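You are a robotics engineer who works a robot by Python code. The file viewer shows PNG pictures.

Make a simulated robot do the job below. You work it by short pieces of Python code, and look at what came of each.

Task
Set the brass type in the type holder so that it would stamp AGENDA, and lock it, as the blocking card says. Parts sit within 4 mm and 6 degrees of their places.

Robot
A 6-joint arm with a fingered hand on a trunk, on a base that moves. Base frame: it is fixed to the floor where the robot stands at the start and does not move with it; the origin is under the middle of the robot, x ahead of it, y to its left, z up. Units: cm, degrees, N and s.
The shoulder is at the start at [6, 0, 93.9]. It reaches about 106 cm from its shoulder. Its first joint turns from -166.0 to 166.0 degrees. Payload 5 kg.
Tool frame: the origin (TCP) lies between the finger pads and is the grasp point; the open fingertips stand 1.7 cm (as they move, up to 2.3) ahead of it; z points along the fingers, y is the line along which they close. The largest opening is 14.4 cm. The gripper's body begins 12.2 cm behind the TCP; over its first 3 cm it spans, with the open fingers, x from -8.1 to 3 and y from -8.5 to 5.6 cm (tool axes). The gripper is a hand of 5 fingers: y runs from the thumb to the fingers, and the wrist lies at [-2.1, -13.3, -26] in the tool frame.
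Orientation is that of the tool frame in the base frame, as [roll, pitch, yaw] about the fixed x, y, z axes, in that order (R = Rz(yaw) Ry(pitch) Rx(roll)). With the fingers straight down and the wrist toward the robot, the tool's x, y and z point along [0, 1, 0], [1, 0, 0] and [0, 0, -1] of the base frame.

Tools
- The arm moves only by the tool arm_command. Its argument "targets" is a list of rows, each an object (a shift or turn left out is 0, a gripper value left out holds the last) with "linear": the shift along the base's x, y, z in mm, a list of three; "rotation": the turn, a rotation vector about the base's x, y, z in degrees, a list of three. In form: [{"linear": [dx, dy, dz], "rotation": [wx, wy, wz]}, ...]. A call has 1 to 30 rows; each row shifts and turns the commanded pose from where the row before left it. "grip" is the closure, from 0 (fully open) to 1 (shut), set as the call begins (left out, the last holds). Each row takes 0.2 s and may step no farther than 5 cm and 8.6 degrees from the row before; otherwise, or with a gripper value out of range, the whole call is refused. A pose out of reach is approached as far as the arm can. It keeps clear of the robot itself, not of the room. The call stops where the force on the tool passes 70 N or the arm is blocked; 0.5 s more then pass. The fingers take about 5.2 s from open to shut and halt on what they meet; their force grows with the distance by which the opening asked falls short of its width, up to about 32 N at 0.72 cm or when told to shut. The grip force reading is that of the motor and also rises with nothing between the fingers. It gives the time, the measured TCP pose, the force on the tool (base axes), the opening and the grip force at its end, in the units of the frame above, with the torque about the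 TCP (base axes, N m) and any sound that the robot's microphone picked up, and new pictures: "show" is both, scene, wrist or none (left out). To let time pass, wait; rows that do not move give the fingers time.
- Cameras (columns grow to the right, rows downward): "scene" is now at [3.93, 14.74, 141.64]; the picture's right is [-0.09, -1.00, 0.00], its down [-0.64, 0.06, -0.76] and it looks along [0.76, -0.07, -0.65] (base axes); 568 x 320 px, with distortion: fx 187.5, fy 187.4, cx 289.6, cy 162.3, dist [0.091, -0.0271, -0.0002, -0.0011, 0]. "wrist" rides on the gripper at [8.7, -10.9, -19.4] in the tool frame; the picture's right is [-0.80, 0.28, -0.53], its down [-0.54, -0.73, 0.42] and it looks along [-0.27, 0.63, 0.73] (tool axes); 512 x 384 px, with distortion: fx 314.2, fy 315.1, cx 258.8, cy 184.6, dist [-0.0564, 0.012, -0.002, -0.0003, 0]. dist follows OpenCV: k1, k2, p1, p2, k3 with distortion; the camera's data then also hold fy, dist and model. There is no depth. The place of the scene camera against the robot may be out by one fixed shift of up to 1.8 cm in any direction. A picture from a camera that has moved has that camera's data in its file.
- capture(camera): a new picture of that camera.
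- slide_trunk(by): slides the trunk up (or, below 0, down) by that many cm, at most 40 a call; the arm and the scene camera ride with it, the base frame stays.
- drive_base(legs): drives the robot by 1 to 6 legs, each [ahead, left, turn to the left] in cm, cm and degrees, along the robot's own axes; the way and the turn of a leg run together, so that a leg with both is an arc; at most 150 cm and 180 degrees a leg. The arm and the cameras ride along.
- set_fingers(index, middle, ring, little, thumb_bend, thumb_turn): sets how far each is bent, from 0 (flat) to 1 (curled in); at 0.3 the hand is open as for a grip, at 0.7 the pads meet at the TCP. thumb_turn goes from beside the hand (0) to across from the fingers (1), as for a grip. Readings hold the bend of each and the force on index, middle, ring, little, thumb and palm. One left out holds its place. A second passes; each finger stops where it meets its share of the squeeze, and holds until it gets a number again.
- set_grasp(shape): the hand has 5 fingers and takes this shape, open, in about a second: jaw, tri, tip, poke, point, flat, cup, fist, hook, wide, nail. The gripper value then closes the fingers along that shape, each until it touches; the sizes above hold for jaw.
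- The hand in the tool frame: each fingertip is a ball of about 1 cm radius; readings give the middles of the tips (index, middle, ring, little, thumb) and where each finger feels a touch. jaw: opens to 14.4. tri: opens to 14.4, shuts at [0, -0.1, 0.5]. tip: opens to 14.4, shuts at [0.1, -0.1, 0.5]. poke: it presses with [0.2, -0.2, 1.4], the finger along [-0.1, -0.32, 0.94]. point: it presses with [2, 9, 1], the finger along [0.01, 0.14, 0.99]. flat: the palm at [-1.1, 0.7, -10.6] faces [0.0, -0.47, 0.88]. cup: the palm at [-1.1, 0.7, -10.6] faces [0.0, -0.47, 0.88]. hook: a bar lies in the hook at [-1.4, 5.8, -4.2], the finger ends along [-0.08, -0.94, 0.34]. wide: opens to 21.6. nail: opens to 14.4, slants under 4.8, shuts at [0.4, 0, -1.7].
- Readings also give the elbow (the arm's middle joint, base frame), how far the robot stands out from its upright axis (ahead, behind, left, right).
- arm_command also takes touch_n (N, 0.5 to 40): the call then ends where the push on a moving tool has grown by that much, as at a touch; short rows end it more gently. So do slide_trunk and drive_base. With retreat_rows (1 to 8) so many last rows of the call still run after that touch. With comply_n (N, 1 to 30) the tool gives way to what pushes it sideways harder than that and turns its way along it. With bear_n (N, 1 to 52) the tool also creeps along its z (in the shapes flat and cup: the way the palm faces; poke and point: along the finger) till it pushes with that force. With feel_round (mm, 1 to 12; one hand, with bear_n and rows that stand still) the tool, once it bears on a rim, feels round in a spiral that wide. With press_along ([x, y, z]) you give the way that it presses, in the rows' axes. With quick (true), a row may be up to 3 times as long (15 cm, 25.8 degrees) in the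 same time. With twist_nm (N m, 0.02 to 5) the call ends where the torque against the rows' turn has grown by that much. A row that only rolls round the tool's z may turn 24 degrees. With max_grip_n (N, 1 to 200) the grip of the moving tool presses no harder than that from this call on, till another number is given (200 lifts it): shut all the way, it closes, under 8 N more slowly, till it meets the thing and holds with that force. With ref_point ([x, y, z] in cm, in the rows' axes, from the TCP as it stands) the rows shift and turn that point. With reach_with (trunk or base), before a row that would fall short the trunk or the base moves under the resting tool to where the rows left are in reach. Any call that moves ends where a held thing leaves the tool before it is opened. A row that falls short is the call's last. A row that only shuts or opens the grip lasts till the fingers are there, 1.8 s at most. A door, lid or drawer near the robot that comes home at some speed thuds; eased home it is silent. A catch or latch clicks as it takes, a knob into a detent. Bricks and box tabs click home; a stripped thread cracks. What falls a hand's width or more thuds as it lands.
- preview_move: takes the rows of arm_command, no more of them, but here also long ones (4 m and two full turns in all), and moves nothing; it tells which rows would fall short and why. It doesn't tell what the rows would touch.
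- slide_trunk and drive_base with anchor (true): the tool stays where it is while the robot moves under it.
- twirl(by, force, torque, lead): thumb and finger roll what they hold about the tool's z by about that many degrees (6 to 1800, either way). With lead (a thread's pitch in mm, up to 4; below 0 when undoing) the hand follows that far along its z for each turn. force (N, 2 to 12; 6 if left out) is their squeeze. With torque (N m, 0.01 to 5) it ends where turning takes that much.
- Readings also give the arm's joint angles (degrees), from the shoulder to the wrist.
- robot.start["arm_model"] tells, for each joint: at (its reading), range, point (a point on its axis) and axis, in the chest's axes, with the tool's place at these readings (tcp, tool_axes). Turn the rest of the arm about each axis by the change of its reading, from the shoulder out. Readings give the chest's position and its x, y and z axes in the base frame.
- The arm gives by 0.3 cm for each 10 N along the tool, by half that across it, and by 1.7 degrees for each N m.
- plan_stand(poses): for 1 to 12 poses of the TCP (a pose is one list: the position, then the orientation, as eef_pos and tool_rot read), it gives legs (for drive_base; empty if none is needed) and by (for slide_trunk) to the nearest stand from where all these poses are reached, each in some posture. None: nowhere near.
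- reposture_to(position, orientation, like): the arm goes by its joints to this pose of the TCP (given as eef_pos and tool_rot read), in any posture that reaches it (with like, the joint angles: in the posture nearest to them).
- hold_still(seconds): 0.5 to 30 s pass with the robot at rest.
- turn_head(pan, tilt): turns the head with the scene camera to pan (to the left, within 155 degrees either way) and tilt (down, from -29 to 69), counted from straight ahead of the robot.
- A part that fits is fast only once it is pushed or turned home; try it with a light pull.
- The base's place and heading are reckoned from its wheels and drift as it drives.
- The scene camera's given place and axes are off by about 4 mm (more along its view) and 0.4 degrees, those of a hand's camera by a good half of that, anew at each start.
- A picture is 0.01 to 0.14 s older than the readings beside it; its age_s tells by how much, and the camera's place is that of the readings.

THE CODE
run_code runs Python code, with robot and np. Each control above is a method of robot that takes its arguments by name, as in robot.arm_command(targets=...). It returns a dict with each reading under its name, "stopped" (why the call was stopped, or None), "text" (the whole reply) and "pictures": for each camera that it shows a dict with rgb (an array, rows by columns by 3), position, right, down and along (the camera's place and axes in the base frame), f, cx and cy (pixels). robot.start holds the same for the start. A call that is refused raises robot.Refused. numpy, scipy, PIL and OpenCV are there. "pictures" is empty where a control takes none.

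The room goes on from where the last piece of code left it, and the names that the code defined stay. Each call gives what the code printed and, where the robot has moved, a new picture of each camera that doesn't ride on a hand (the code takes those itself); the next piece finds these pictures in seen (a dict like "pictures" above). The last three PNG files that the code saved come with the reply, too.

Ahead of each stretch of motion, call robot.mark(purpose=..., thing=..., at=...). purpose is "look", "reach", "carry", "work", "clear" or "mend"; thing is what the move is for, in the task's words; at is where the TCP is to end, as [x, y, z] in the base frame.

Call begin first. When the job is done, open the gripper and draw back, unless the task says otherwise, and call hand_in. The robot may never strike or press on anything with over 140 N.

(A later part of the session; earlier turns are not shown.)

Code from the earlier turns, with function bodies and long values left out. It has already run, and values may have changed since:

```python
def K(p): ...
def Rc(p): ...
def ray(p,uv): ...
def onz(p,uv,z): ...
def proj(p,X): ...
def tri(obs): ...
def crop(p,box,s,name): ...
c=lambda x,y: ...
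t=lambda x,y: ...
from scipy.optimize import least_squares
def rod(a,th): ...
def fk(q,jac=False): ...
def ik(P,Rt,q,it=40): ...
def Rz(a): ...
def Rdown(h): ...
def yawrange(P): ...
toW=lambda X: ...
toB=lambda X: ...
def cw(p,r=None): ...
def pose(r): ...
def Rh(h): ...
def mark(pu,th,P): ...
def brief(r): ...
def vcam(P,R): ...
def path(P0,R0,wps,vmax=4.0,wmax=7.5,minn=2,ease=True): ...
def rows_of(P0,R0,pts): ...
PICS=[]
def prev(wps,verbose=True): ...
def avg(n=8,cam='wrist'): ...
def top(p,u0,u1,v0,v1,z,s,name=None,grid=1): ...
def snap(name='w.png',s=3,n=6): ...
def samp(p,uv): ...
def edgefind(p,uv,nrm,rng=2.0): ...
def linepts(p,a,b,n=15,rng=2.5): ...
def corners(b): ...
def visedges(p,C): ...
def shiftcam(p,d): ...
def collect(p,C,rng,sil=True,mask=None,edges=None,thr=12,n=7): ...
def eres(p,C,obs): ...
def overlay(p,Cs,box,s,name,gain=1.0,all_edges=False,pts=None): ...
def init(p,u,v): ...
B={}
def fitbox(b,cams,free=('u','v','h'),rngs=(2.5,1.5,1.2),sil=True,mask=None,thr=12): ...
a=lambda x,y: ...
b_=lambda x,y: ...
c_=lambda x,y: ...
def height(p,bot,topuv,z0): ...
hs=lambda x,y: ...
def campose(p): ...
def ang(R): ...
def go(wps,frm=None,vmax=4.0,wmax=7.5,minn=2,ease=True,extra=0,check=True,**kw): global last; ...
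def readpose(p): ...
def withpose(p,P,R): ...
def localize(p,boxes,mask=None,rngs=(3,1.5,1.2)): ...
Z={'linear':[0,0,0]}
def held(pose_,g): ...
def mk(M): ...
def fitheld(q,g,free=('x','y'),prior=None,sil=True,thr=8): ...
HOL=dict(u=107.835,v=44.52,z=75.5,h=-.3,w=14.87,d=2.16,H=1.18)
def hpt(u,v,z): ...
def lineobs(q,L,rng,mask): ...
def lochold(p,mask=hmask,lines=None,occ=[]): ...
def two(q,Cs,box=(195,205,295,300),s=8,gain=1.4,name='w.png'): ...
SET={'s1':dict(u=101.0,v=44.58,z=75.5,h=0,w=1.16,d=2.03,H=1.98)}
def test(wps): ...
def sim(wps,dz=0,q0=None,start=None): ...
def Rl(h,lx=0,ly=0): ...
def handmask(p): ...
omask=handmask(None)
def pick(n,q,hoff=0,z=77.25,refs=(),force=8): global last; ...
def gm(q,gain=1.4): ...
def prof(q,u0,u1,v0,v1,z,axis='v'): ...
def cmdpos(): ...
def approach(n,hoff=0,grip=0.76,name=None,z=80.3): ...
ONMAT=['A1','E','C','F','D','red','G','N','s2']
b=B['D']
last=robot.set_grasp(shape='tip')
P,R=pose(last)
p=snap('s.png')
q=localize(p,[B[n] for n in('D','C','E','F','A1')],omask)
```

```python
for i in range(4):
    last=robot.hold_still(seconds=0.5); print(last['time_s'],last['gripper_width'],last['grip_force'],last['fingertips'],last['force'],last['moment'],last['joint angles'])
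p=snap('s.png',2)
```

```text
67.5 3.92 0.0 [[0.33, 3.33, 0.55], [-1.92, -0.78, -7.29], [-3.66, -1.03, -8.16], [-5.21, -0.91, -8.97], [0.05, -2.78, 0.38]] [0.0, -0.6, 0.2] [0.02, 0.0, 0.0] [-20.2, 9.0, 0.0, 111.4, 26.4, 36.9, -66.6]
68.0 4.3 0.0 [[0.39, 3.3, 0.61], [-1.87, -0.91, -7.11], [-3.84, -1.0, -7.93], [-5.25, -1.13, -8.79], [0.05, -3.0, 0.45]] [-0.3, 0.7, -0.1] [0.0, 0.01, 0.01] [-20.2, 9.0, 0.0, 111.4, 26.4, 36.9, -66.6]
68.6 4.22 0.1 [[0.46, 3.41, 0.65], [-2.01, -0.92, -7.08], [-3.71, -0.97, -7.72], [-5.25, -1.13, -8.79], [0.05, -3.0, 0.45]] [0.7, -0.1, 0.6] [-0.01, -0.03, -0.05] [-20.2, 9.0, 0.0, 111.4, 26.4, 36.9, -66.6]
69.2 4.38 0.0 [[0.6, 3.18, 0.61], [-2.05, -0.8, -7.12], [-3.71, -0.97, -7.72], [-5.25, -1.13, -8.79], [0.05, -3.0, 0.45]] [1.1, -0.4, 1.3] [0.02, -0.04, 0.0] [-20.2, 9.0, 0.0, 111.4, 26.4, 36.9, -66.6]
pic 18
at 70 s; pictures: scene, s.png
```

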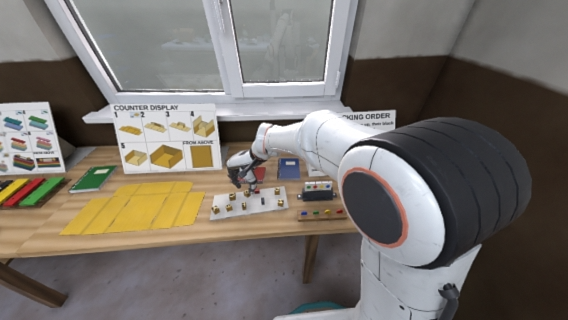

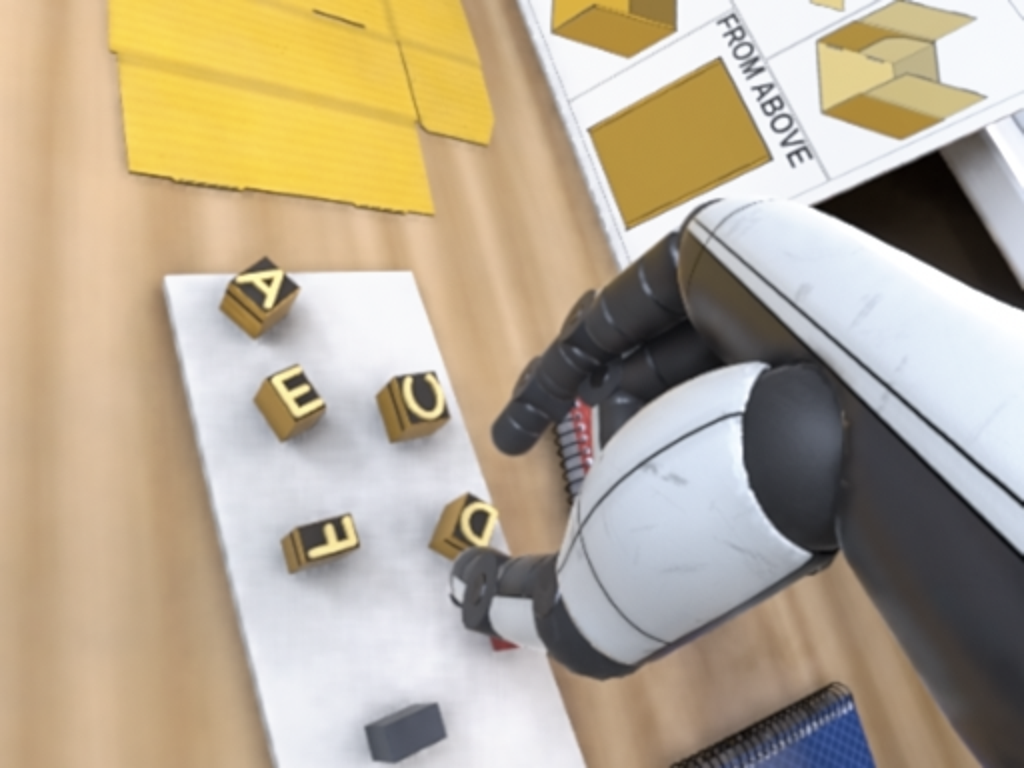

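```python
mark('mend','brass letter D',pose(last)[0])
def st(): print(last['time_s'],last['gripper_width'],last['grip_force'],last['fingertips'],last['force'],last['bend'])
last=robot.set_fingers(middle=0.8,ring=0.82,little=0.85); st()
for i in range(2):
    last=robot.hold_still(seconds=0.5); st()
```

```text
71.8 4.68 0.2 [[0.34, 3.18, 0.64], [-2.09, -1.43, -6.77], [-3.56, -1.08, -7.37], [-5.12, -1.15, -8.32], [0.05, -3.0, 0.45]] [-0.8, -0.2, 0.0] [0.57, 0.94, 0.93, 0.94, 0.59, 1.0]
72.3 4.8 0.1 [[0.12, 3.27, 0.66], [-1.88, -1.59, -6.5], [-3.47, -1.35, -7.13], [-4.99, -1.32, -8.14], [0.05, -3.0, 0.45]] [-0.6, 0.6, 0.0] [0.56, 0.93, 0.92, 0.94, 0.59, 1.0]
72.8 4.67 0.1 [[0.17, 3.26, 0.67], [-1.73, -1.71, -6.47], [-3.52, -1.28, -6.89], [-5.01, -1.32, -8.11], [0.05, -3.0, 0.45]] [0.1, -0.3, 0.0] [0.57, 0.93, 0.91, 0.93, 0.59, 1.0]
at 73 s; pictures: scene
```

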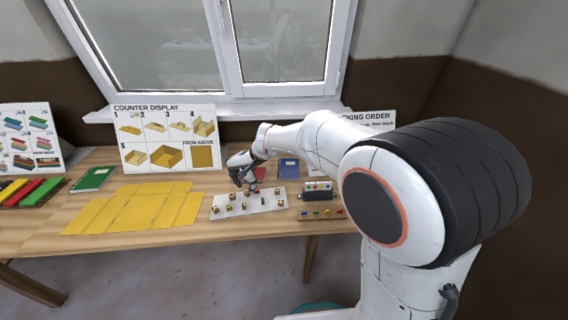

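```python
for i in range(3):
    last=robot.hold_still(seconds=1.0); st()
```

```text
73.8 4.45 0.0 [[0.19, 2.91, 0.61], [-1.39, -1.78, -5.78], [-3.45, -1.57, -6.38], [-4.89, -1.64, -7.71], [0.05, -3.0, 0.45]] [-0.2, 0.2, 0.0] [0.58, 0.91, 0.9, 0.92, 0.59, 1.0]
74.8 4.31 0.1 [[0.14, 2.89, 0.55], [-1.37, -1.4, -4.72], [-3.49, -1.66, -5.91], [-4.91, -1.69, -7.49], [0.05, -3.0, 0.45]] [0.0, -0.9, -0.1] [0.59, 0.87, 0.89, 0.91, 0.6, 1.0]
75.8 4.31 0.1 [[0.04, 2.81, 0.59], [-1.3, -1.48, -4.26], [-3.44, -1.88, -5.53], [-4.75, -1.74, -7.32], [0.05, -3.0, 0.45]] [-0.4, -0.3, -0.4] [0.59, 0.85, 0.87, 0.91, 0.6, 1.0]
at 76 s; pictures: scene
```

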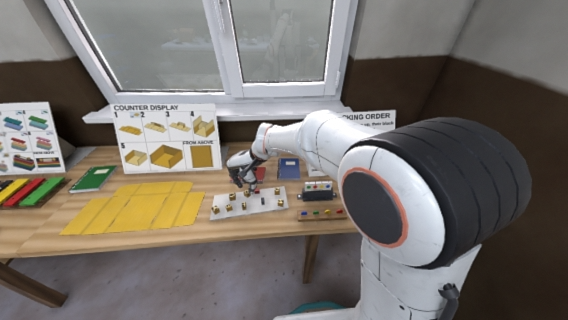

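```python
b=B['D']; T=np.array([b['u'],b['v'],77.25]); mark('reach','brass letter D',T)
C=cmdpos(); print(C); P,R=pose(last)
go([(T,Rh(b['h']))],frm=(np.array([51.26,53.1,79.8]),R),vmax=1.0,touch_n=3,grip=0.75); st()
p=snap(None); q=localize(p,[B[n] for n in('D','C','E','F','A1')],omask); two(q,[corners(b)])
```

```text
[51.38 53.12 79.75]
t 77.4 P [51.39 52.99 77.21] h,tilt [52.   -0.14 -0.02] F [-0.21 -0.24 -0.3 ] w 3.66 gf 0.1 ff [0.0, 0.0, 0.1, 0.1, 0.1, 0.0] stop None
   tips [0.01, 2.85, 0.6] [0.05, -3.0, 0.45] q [-20.0, 10.9, 0.0, 113.0, 30.9, 33.8, -70.1] {"joints allow a turn about the tool's z of": [10.0, -90.0]}
77.4 3.66 0.1 [[0.01, 2.85, 0.6], [-1.23, -0.46, -6.76], [-3.52, -1.01, -7.75], [-5.1, -1.12, -8.89], [0.05, -3.0, 0.45]] [-0.3, -0.1, -0.3] [0.59, 0.93, 0.95, 0.96, 0.6, 1.0]
pic 19
loc [51.33 53.06 77.26] [51.99 -0.19 -0.12] corr [ 0.01 -0.03  0.11 -0.08 -0.07 -0.08]
at 77 s; pictures: scene, w.png
```

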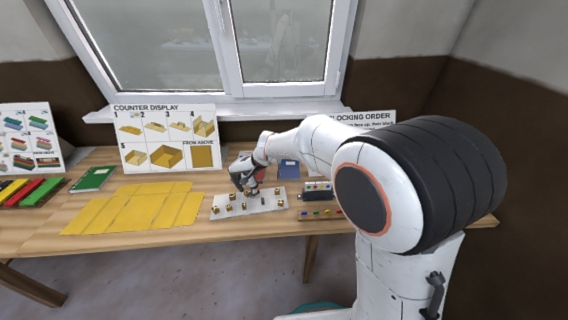

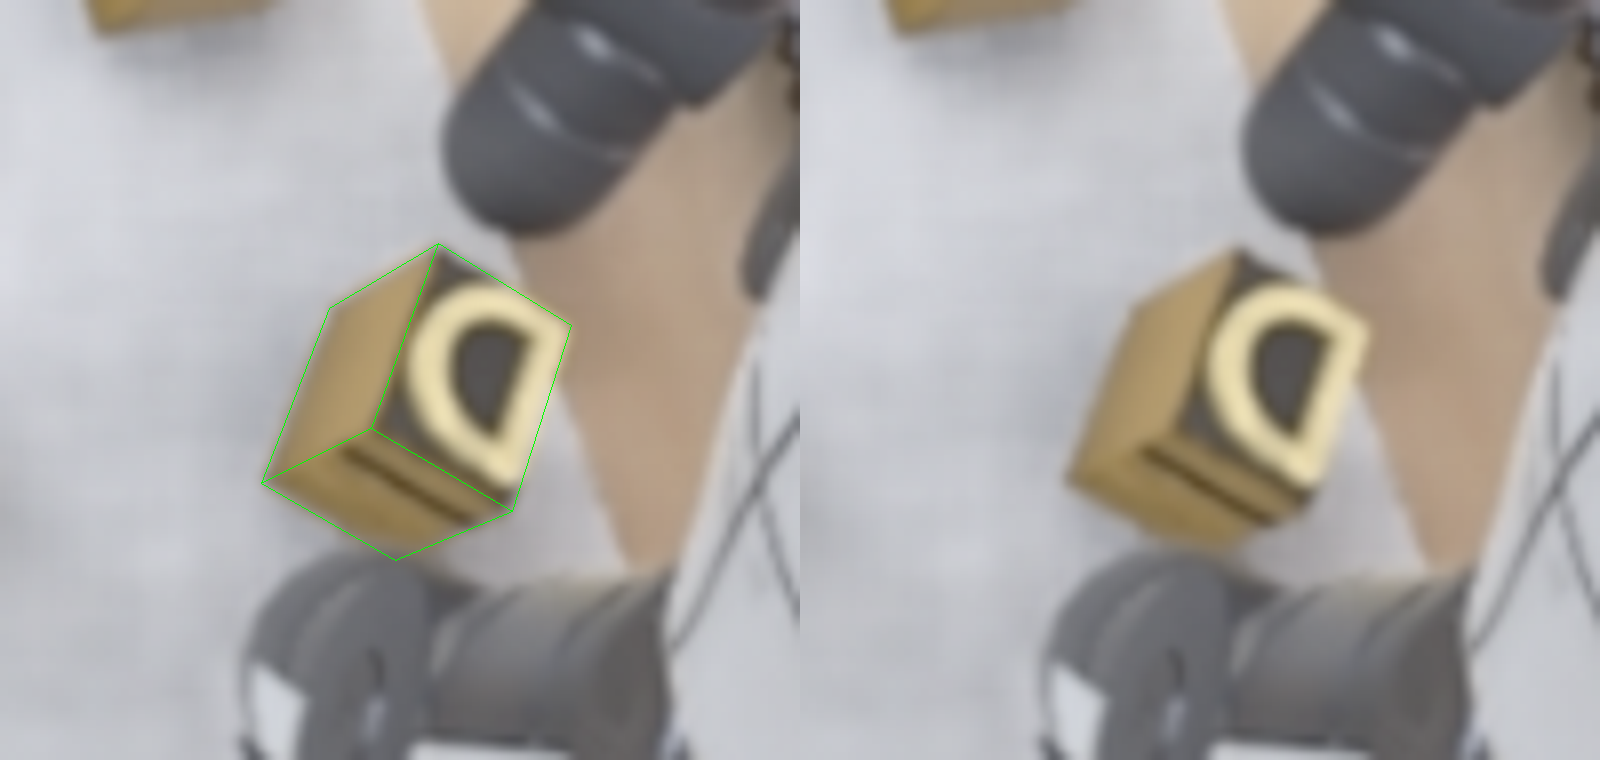

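```python
def close(n,refs,hoff=0,force=8):
    global last
    b=B[n]
    assert abs(last['fingertips'][0][0])<.15 and last['fingertips'][1][0]>-1.5,'jitter'
    last=robot.arm_command(targets=[Z]*2,grip=1,max_grip_n=force); brief(last)
    p=snap(None); q=localize(p,[B[k] for k in refs],omask)
    P,R=q['pose']; c=R.T@(np.array([b['u'],b['v'],75.0])-P)
    w_,d_=(b['w'],b['d']) if hoff%180==0 else (b['d'],b['w'])
    y0=(last['fingertips'][0][1]+last['fingertips'][4][1])/2+.1
    g=fitheld(q,dict(x=c[0],y=y0,zb=c[2],w=w_,d=d_,H=b['H']),('x','y','h'))
    two(q,[corners(held(q['pose'],g))],name='s.png')
    assert min(last['finger forces'][0],last['finger forces'][4])>4 and abs(last['fingertips'][0][0])<.2
    return q,g
slotv=lambda u: 44.555-(u-100.4)*.004
def carry(g,uc,name,ufinal):
    P,R=pose(last); C=cmdpos(); h0=ang(R)[0]; h=-.3-g.get('h',0)*.6
    T=np.array([uc+g['x'],slotv(uc)-g['y'],76.68+g['zb']+.4])
    mark('carry',name,[ufinal,T[1],78.3])
    u1=max(P[0]+4,68)
    go([(C+[0,0,3.2],R),([u1,(P[1]*2+49)/3,86.8],Rh(h0+(h-h0)*.3)),([88,48.5,86.8],Rh(h0+(h-h0)*.75)),(T+[-.3,0,3],Rh(h)),(T,Rh(h))],frm=(C,R))
    print('target',T)
def look(g,refit=True):
    p=snap(None); q=lochold(p,occ=list(SET.values())); print('cmd',cmdpos(),'read',readpose(p)[0])
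    if refit: g=fitheld(q,g,('x','y','h'))
    hb=held(q['pose'],g); C=corners(hb)[:4]; print('foot u',C[:,0].min().round(2),C[:,0].max().round(2),'dv',(C[:,1].mean()-slotv(C[0,0])).round(2),'z',C[:,2].mean().round(2),'h',ang(hb['R']@Rh(0)))
    two(q,[corners(HOL),corners(hb)]+[corners(b) for b in SET.values()],(180,195,295,300),7)
    top(gm(q),96,118,41,48,76.68,75,'c.png'); return q,g
q,g=close('D',('C','E','F','A1'))
carry(g,107.75,'brass letter D',104.35)
q,g=look(g)
```

```text
t 79.3 P [51.4  52.95 77.23] h,tilt [52.5  -0.12 -0.16] F [ 0.3   0.29 -0.2 ] w 1.61 gf 8.2 ff [8.1, 0.1, 0.0, 0.1, 8.0, 0.0] stop None
   tips [-0.01, 1.56, 0.65] [0.03, -2.11, 0.36] q [-20.0, 10.9, 0.0, 112.9, 31.0, 34.2, -70.8] {'mean force': [-0.08, 0.03, 0.19], 'touch': [[0.01, 0.89, 0.59], None, None, None, [0.04, -1.22, 0.33]], "joints allow a turn about the tool's z of": [10.0, -90.0]}
pic 20
loc [51.34 53.02 77.25] [52.43 -0.22 -0.19] corr [-0.05 -0.04  0.09 -0.12 -0.03 -0.14]
held {'x': 0.02, 'y': -0.15, 'zb': 2.25, 'w': 1.63, 'd': 2.05, 'H': 2.2, 'h': 1.62} res 0.08 23
t 84.1 P [107.52  44.91  79.36] h,tilt [-1.4   0.49 -0.31] F [-0.27  0.07 -0.7 ] w 1.46 gf 8.4 ff [8.1, 0.0, 0.1, 0.0, 8.1, 0.0] stop None
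   tips [-0.01, 1.56, 0.65] [0.11, -2.0, 0.4] q [46.6, 0.1, 0.0, 122.8, 33.5, 42.9, -87.2] {'touch': [[0.15, 0.96, 0.65], None, None, None, [0.1, -1.16, 0.47]], "joints allow a turn about the tool's z of": [20.0, -80.0]}
target [107.77  44.68  79.33]
pic 21
loc [107.37  44.92  79.26] [-1.42  0.37 -0.2 ] corr [-0.07  0.02 -0.02 -0.15  0.08 -0.06] n 87 res 0.33
cmd [107.75  44.65  79.35] read [107.43  44.89  79.29]
held {'x': 0.02, 'y': -0.16, 'zb': 2.25, 'w': 1.63, 'd': 2.05, 'H': 2.2, 'h': 5.72} res 0.1 19
foot u 106.47 108.24 dv 0.24 z 77.01 h [ 4.3   0.37 -0.2 ]
at 84 s; pictures: scene, s.png, w.png, c.png
```

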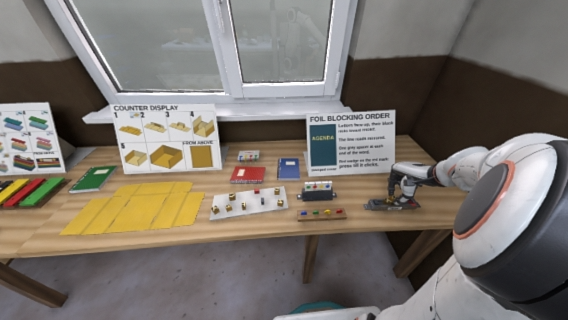

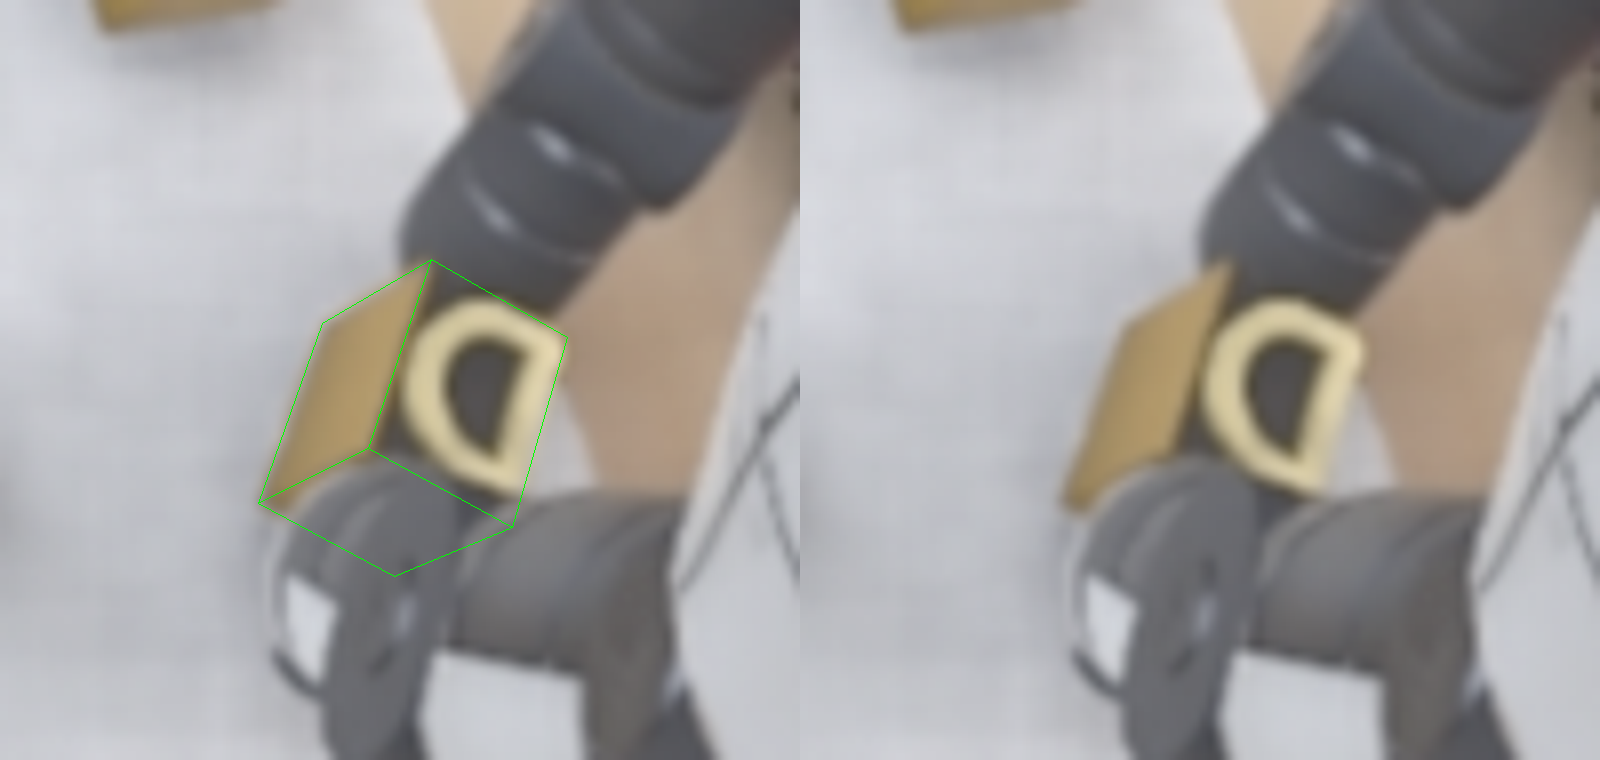

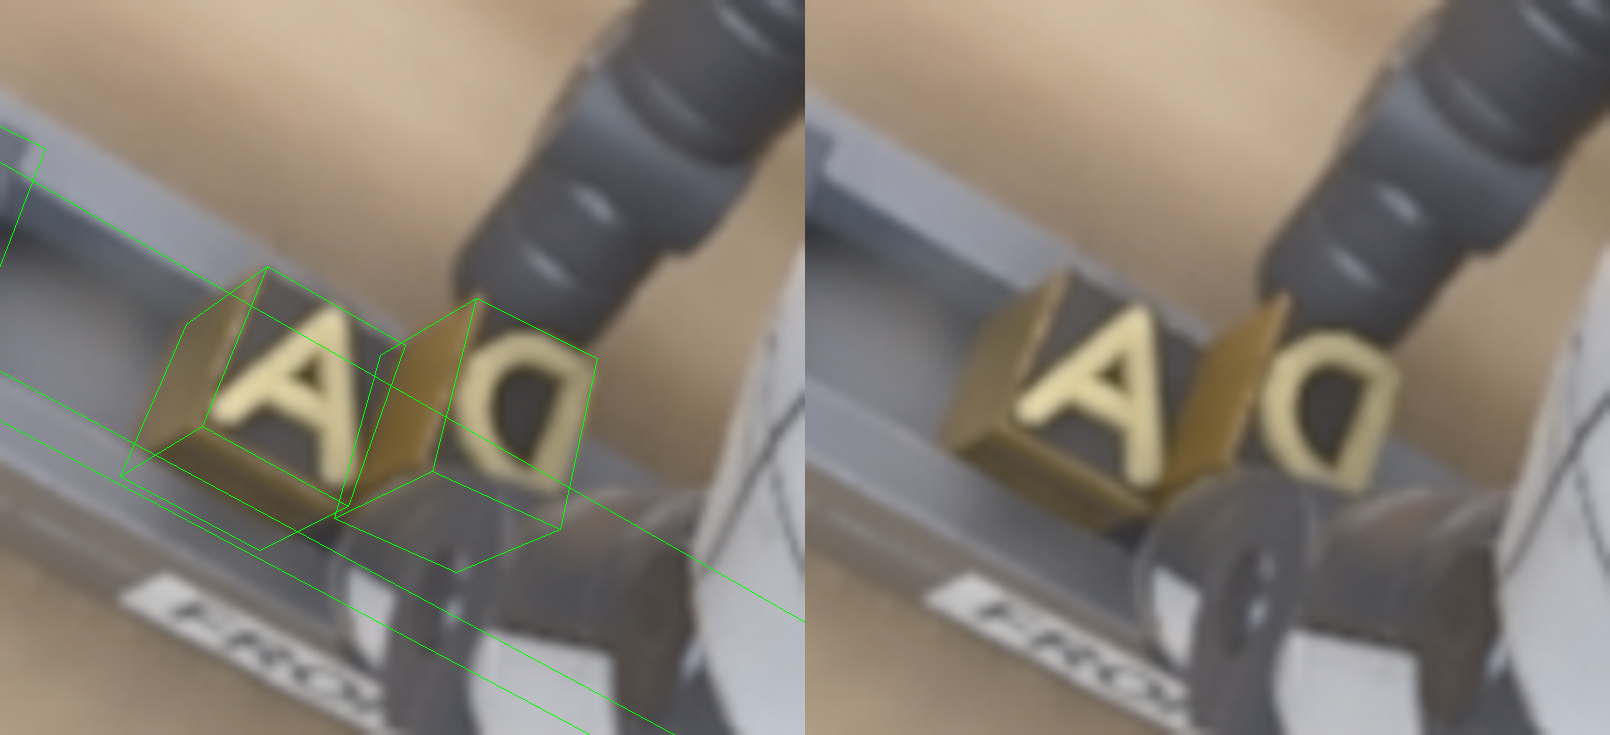

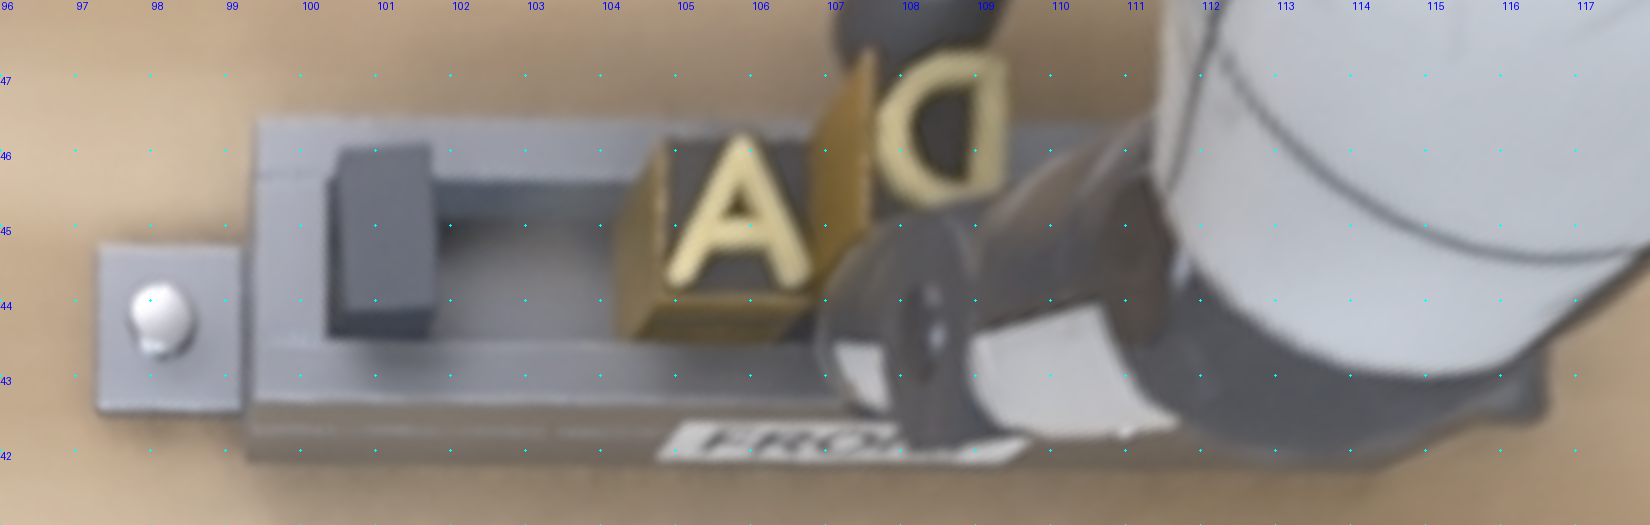

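```python
def track(p0,g0,p):
    """shift of the held face between two pictures, in tool axes"""
    pz=(np.zeros(3),Rh(0)); a=withpose(p0,*pz); b=withpose(p,*pz); hb=held(pz,g0); zt=hb['z']+hb['H']
    U,V=np.meshgrid(np.linspace(-.5,.42,18)*g0['w'],np.linspace(-.25,.45,18)*g0['d']); X=np.c_[U.ravel(),V.ravel(),np.zeros(U.size)]; c=np.array([hb['u'],hb['v'],zt])
    nz=lambda I:(I-I.mean())/I.std()
    I0=nz(samp(a,proj(a,X+c))[:,1])
    f=lambda d: nz(samp(b,proj(b,X@Rz(d[2]*20).T+c+[d[0],d[1],0]))[:,1])-I0
    def J(d): return np.array([(f(d+e*.01)-f(d-e*.01))/.02 for e in np.eye(3)]).T
    s_=least_squares(f,np.zeros(3),J); d=s_.x; print('track du,dv,dh',d*[1,1,20],'rms',s_.fun.std().round(2))
    return dict(g0,x=g0['x']-d[0],y=g0['y']+d[1],h=g0.get('h',0)+d[2]*20)
def look(use=True):
    p=snap(None); q=lochold(p,occ=list(SET.values())); print('cmd',cmdpos(),'read',readpose(p)[0])
    g=track(P0g,G0,p) if use else G0
    hb=held(q['pose'],g); C=corners(hb)[:4]; print('foot u',C[:,0].min().round(2),C[:,0].max().round(2),'dv',(C[:,1].mean()-slotv(C[0,0])).round(2),'z',C[:,2].mean().round(2),'h',ang(hb['R']@Rh(0)))
    two(q,[corners(HOL),corners(hb)]+[corners(b) for b in SET.values()],(180,195,295,300),7)
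    top(gm(q),96,118,41,48,76.68,75,'c.png'); return q,g
def step(d,vmax=.25,dh=0,**kw):
    P,R=pose(last); ds=np.atleast_2d(np.array(d,float))
    return go([(P+x,Rz(dh)@R) for x in ds],frm=(P,R),vmax=vmax,ease=False,minn=1,check=False,**kw)
P0g=PICS[20]; G0={'x': 0.02, 'y': -0.15, 'zb': 2.25, 'w': 1.63, 'd': 2.05, 'H': 2.2, 'h': 1.62}
SET['s1'].update(u=101.07)
step([0,0,-.12],touch_n=3,extra=1)
q,g=look()
```

```text
t 84.8 P [107.61  44.76  79.18] h,tilt [-1.4   0.49 -0.21] F [-0.76 -0.09 -0.4 ] w 1.46 gf 7.5 ff [8.1, 0.1, 0.0, 0.0, 8.0, 0.1] stop None
   tips [-0.01, 1.56, 0.65] [0.11, -2.0, 0.4] q [46.9, 0.2, 0.0, 122.9, 33.7, 43.0, -87.7] {'touch': [[0.14, 0.91, 0.6], None, None, None, [0.04, -1.23, 0.46]], "joints allow a turn about the tool's z of": [20.0, -80.0]}
pic 22
loc [107.51  44.81  79.13] [-1.49  0.37 -0.11] corr [-0.05  0.06 -0.01 -0.12  0.13 -0.15] n 79 res 0.36
cmd [107.75  44.65  79.23] read [107.55  44.75  79.14]
track du,dv,dh [-0.04  0.01 -4.85] rms 0.34
foot u 106.55 108.34 dv 0.15 z 76.88 h [-4.73  0.37 -0.11]
at 85 s; pictures: scene, w.png, c.png
```

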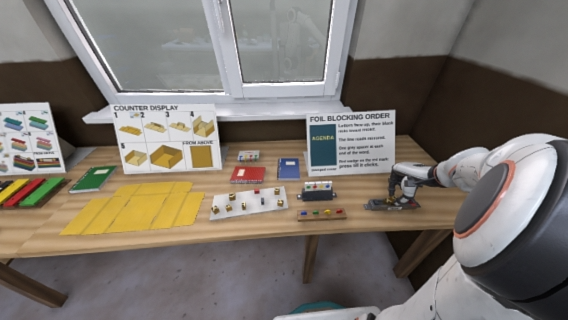

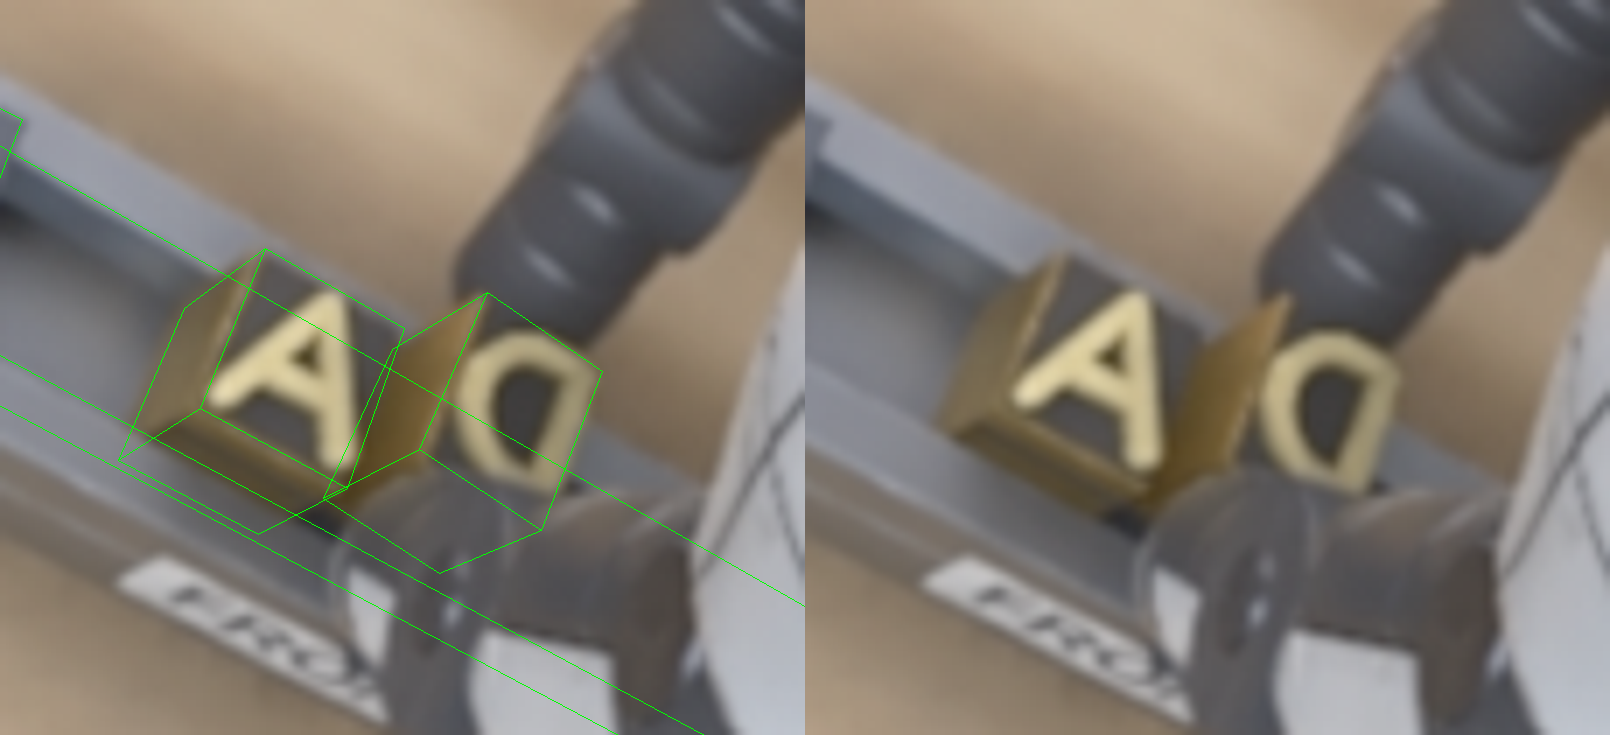

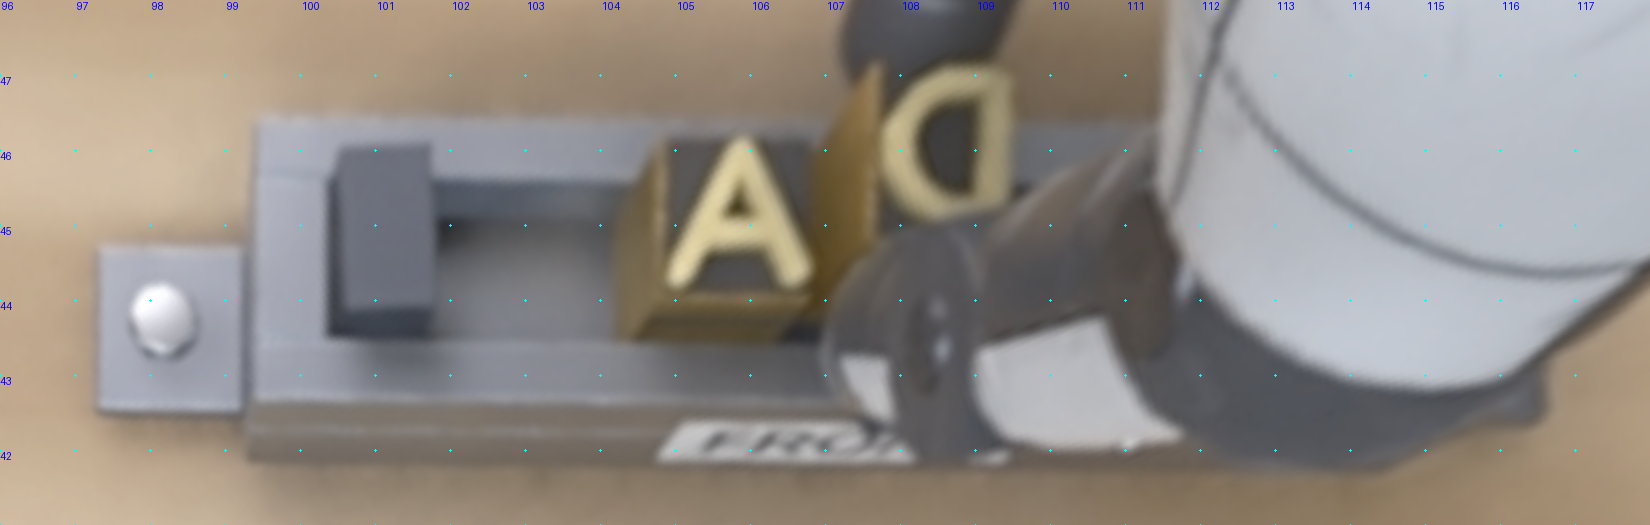

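```python
def rel(ds,**kw):
    global last
    last=robot.arm_command(targets=[{'linear':[round(float(x),3) for x in toB(np.array(d,float))*10]} for d in ds],**kw); brief(last); return last
rel([[0,-.03,-.03],[0,-.02,-.04],[0,0,-.05],[0,0,-.08],[0,0,-.12],[0,0,-.18],[0,0,-.2],[0,0,-.17],[0,0,0],[0,0,0]],touch_n=4)
q,g=look(False)
```

```text
t 87.0 P [107.64  44.71  78.35] h,tilt [-1.4   0.49 -0.31] F [ 0.38  0.34 -0.6 ] w 1.46 gf 7.4 ff [8.0, 0.0, 0.1, 0.1, 8.3, 0.1] stop None
   tips [-0.01, 1.56, 0.65] [0.11, -2.0, 0.4] q [47.1, 0.9, 0.0, 123.3, 35.1, 42.2, -89.0] {'mean force': [-0.1, 0.08, -0.56], 'touch': [[0.06, 0.87, 0.57], None, None, None, [0.1, -1.16, 0.37]], "joints allow a turn about the tool's z of": [20.0, -80.0]}
pic 23
loc [107.64  44.73  78.34] [-1.56  0.27 -0.15] corr [-0.02  0.03 -0.02 -0.18  0.14 -0.18] n 70 res 0.41
cmd [107.76  44.61  78.35] read [107.67  44.69  78.36]
foot u 106.81 108.44 dv 0.06 z 76.09 h [ 0.06  0.27 -0.15]
at 87 s; pictures: scene, w.png, c.png
```

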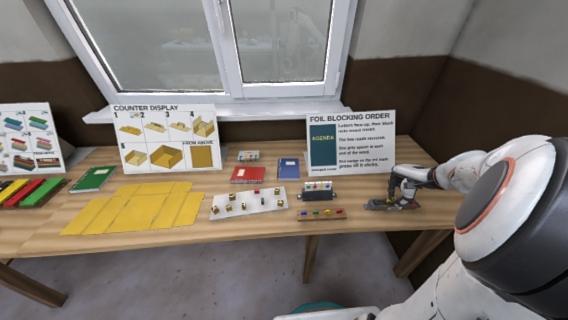

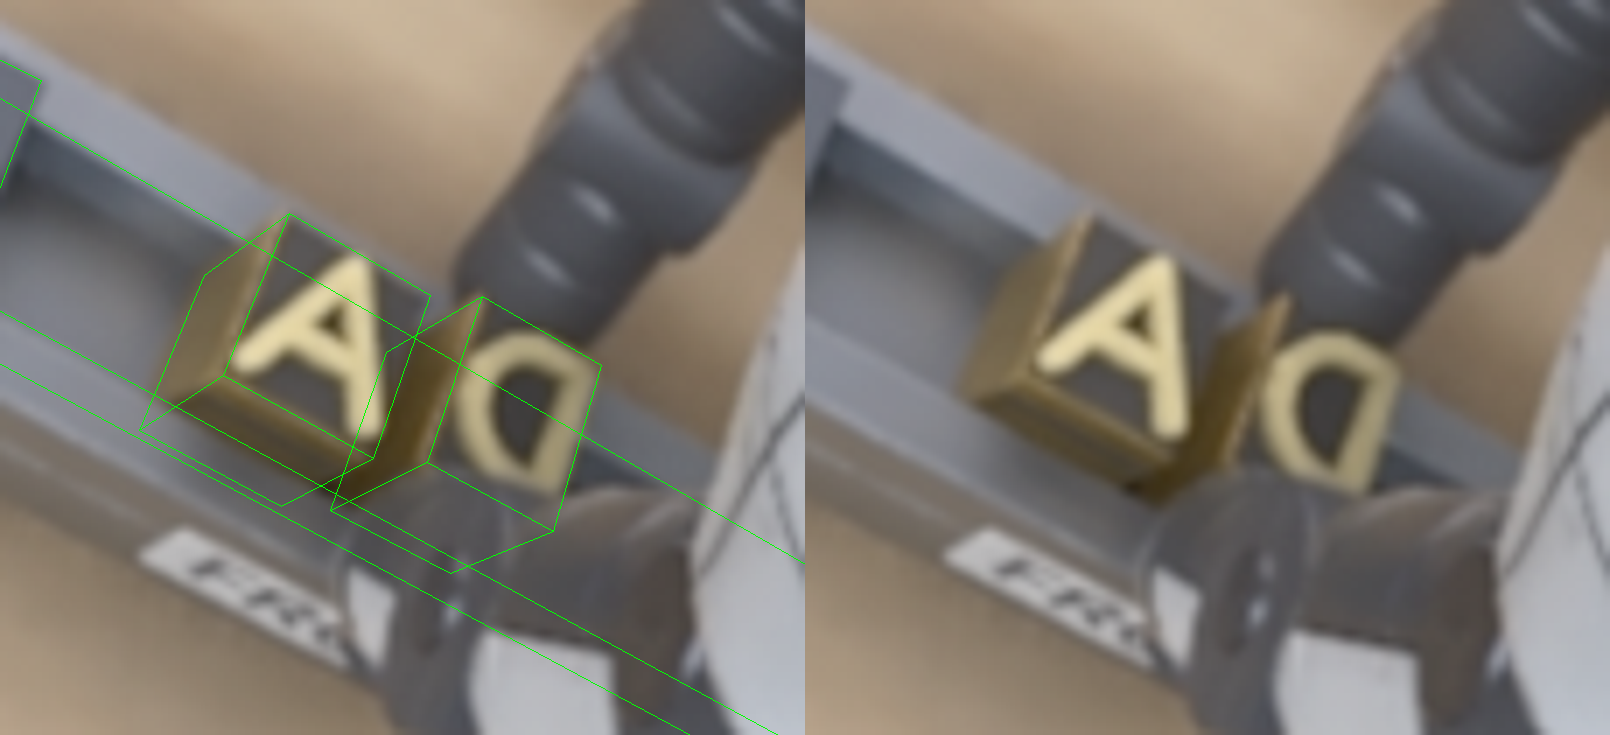

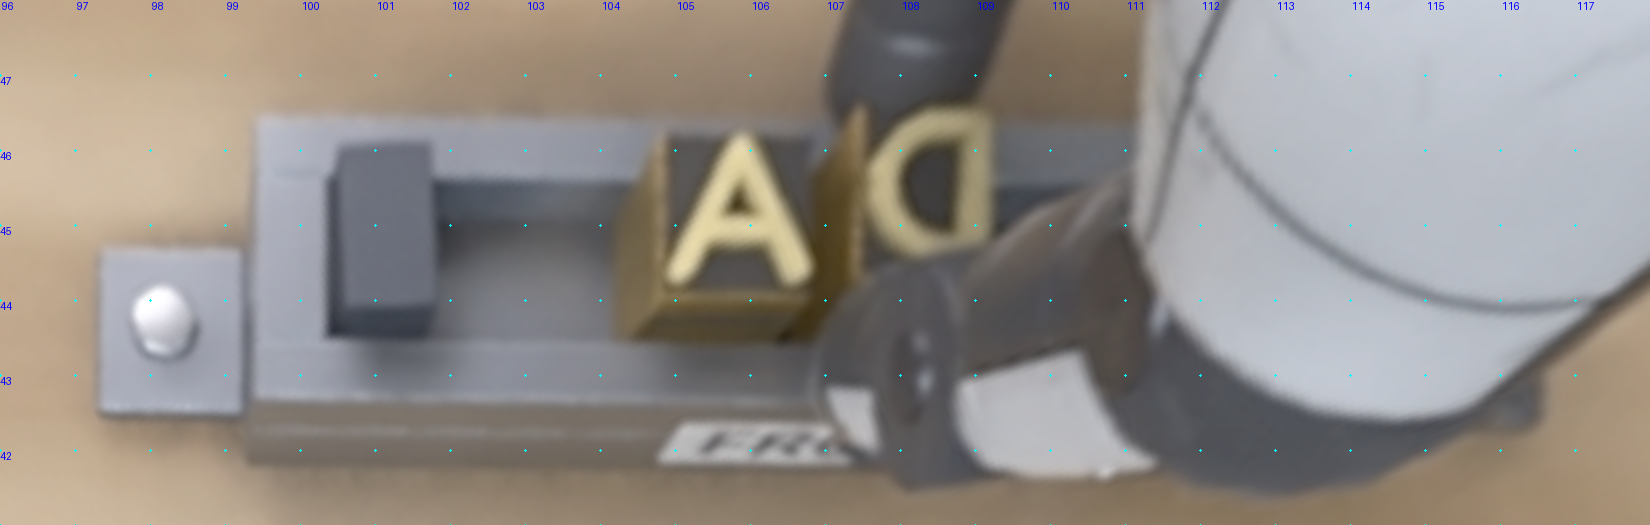

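```python
mark('work','brass letters D and A',[104.35,44.65,78.35])
rel([[-.15,0,0],[-.25,0,0]]+[[-.32,.002,0]]*8+[[-.2,0,0],[-.14,0,0],[-.1,0,0]]+[[0,0,0]]*3,touch_n=4.5)
SET['A2'].update(u=102.56);SET['s1'].update(u=101.0,h=0)
q,g=look(False)
```

```text
t 90.4 P [104.36  44.58  78.33] h,tilt [-1.4   0.49 -0.41] F [ 2.02  1.51 -1.  ] w 1.45 gf 7.9 ff [9.0, 0.1, 0.1, 0.0, 7.2, 0.1] stop None
   tips [-0.01, 1.56, 0.65] [-0.02, -2.13, 0.42] q [43.8, -2.7, 0.0, 127.4, 35.6, 39.4, -85.7] {'mean force': [2.8, -0.08, -0.99], 'touch': [[0.11, 0.85, 0.56], None, None, None, [-0.03, -1.23, 0.46]], "joints allow a turn about the tool's z of": [10.0, -90.0]}
pic 24
loc [104.42  44.64  78.31] [-1.37  0.58 -0.28] corr [ 0.03  0.06 -0.03  0.06  0.1  -0.01] n 63 res 0.2
cmd [104.31  44.66  78.36] read [104.39  44.59  78.33]
foot u 103.59 105.22 dv -0.03 z 76.06 h [ 0.25  0.58 -0.28]
at 90 s; pictures: scene, w.png, c.png
```

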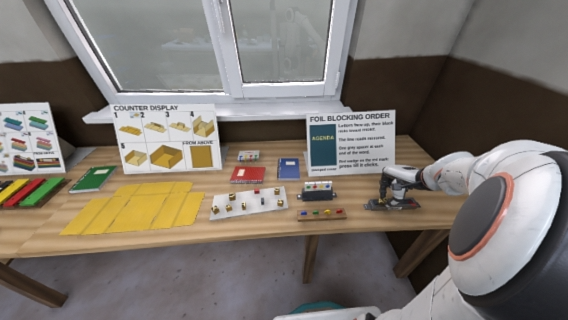

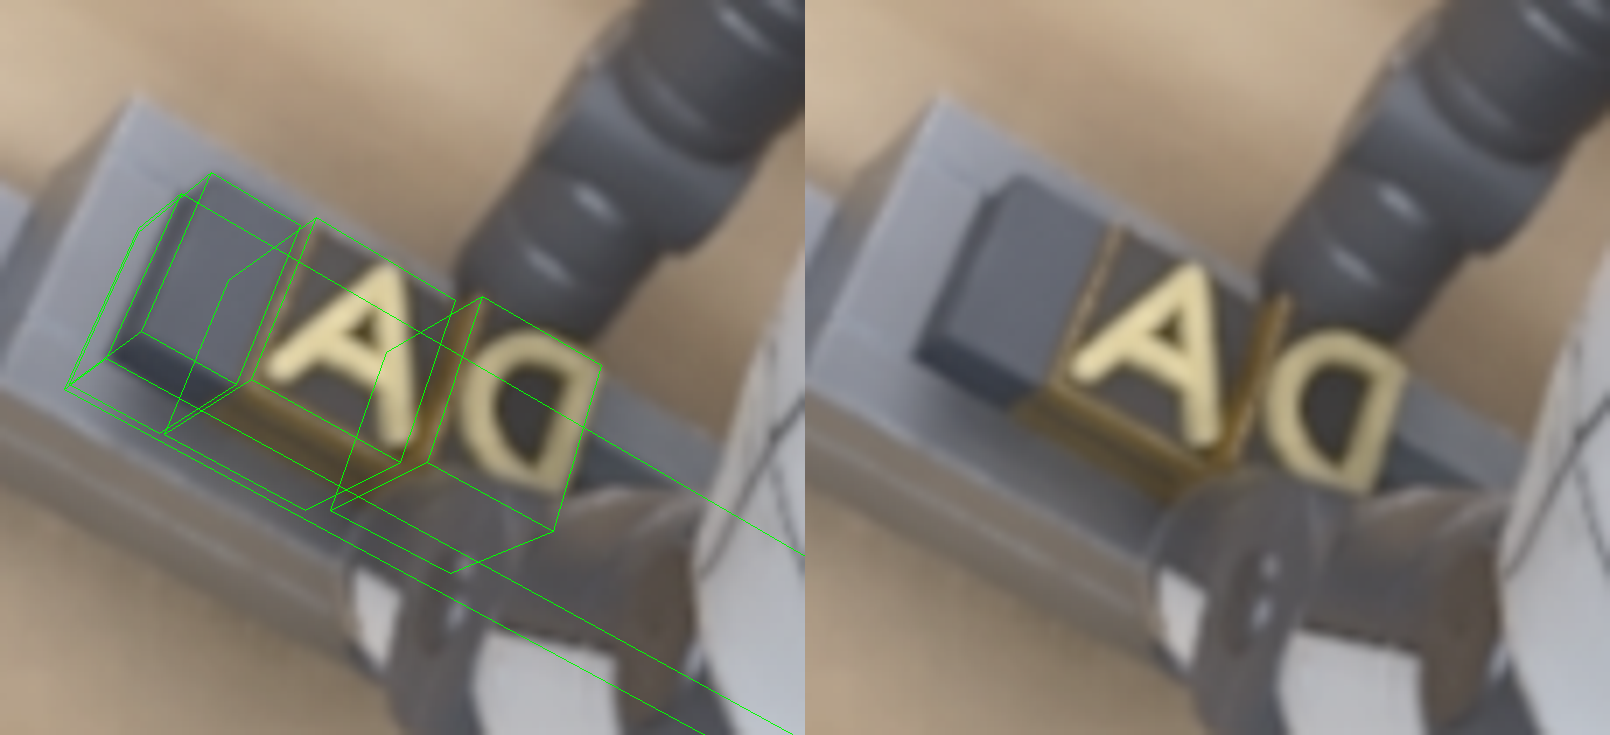

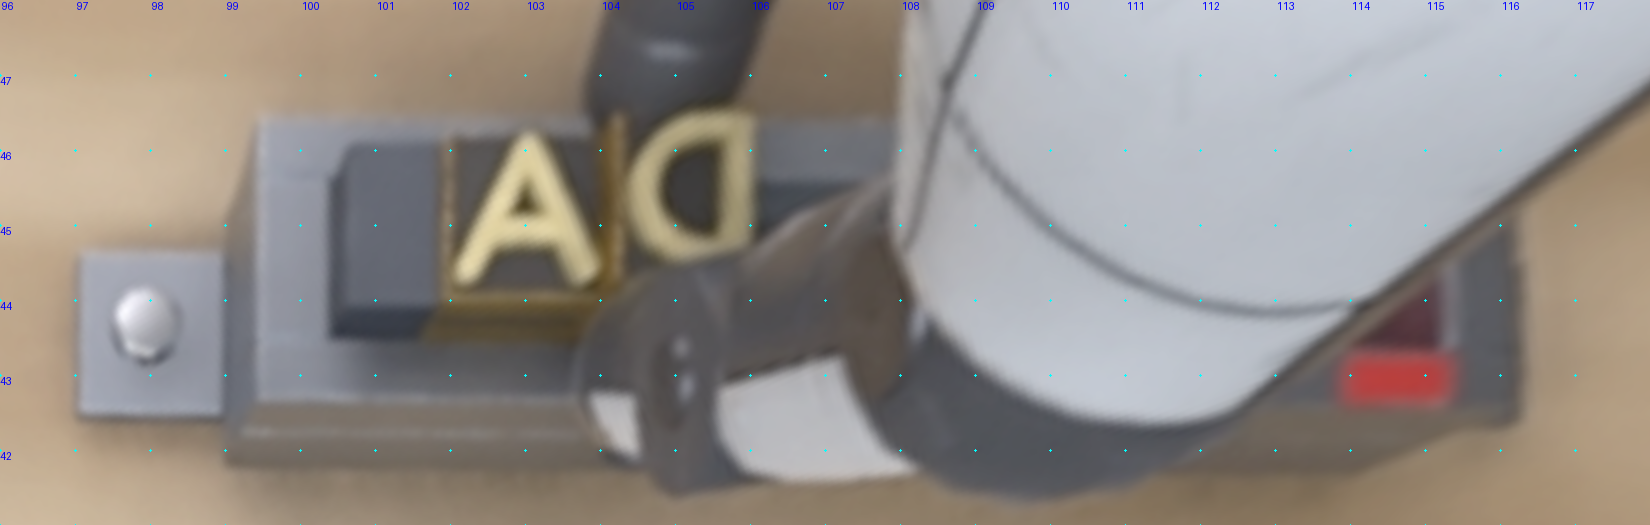

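```python
def release(n,name,uc):
    global last
    mark('clear',name,pose(last)[0]+[0,0,3])
    rel([[.05,0,0]],grip=0.76)
    SET[n]=dict(B[n],u=uc,v=slotv(uc),z=75.55,h=0)
    p=snap(None); q=lochold(p,omask,occ=list(SET.values()))
    top(gm(q),96,118,41,48,77.75,75,'c.png'); return q
def approach(n,hoff=0,name=None,z=80.0):
    P,R=pose(last); P=cmdpos(); h0=ang(R)[0]; b=B[n]; h=b['h']+hoff; T=np.array([b['u'],b['v'],z])
    vm=min(52,max(48,T[1]))
    wps=[(P+[0,0,2.5],R),([89,49,86.3],Rh(h0+(h-h0)*.28)),([72,vm,86],Rh(h0+(h-h0)*.62)),(T+[2.5,0,2.2],Rh(h0+(h-h0)*.93)),(T,Rh(h))]
    mark('reach',name,[T[0],T[1],77.2]); go(wps,frm=(P,R))
    p=snap(None); q=localize(p,[B[k] for k in ONMAT],omask); print('cmd',cmdpos(),last['fingertips'][:2])
    overlay(q,[corners(B[k]) for k in ONMAT],(120,150,320,330),6,'w.png',1.2); return q
q=release('D','brass letter D',104.48); ONMAT.remove('D')
```

```text
t 91.9 P [104.35  44.58  78.33] h,tilt [-1.4   0.49 -0.31] F [ 0.1  -0.17 -0.2 ] w 3.56 gf 0.0 ff [0.1, 0.0, 0.0, 0.0, 0.0, 0.0] stop None
   tips [0.02, 2.77, 0.6] [0.03, -2.91, 0.41] q [43.7, -2.7, 0.0, 127.4, 35.5, 39.4, -85.6] {"joints allow a turn about the tool's z of": [10.0, -90.0]}
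pic 25
loc [104.35  44.63  78.26] [-1.39  0.54 -0.15] corr [-0.    0.05 -0.05  0.06  0.14 -0.03] n 56 res 0.2
at 92 s; pictures: scene, c.png
```

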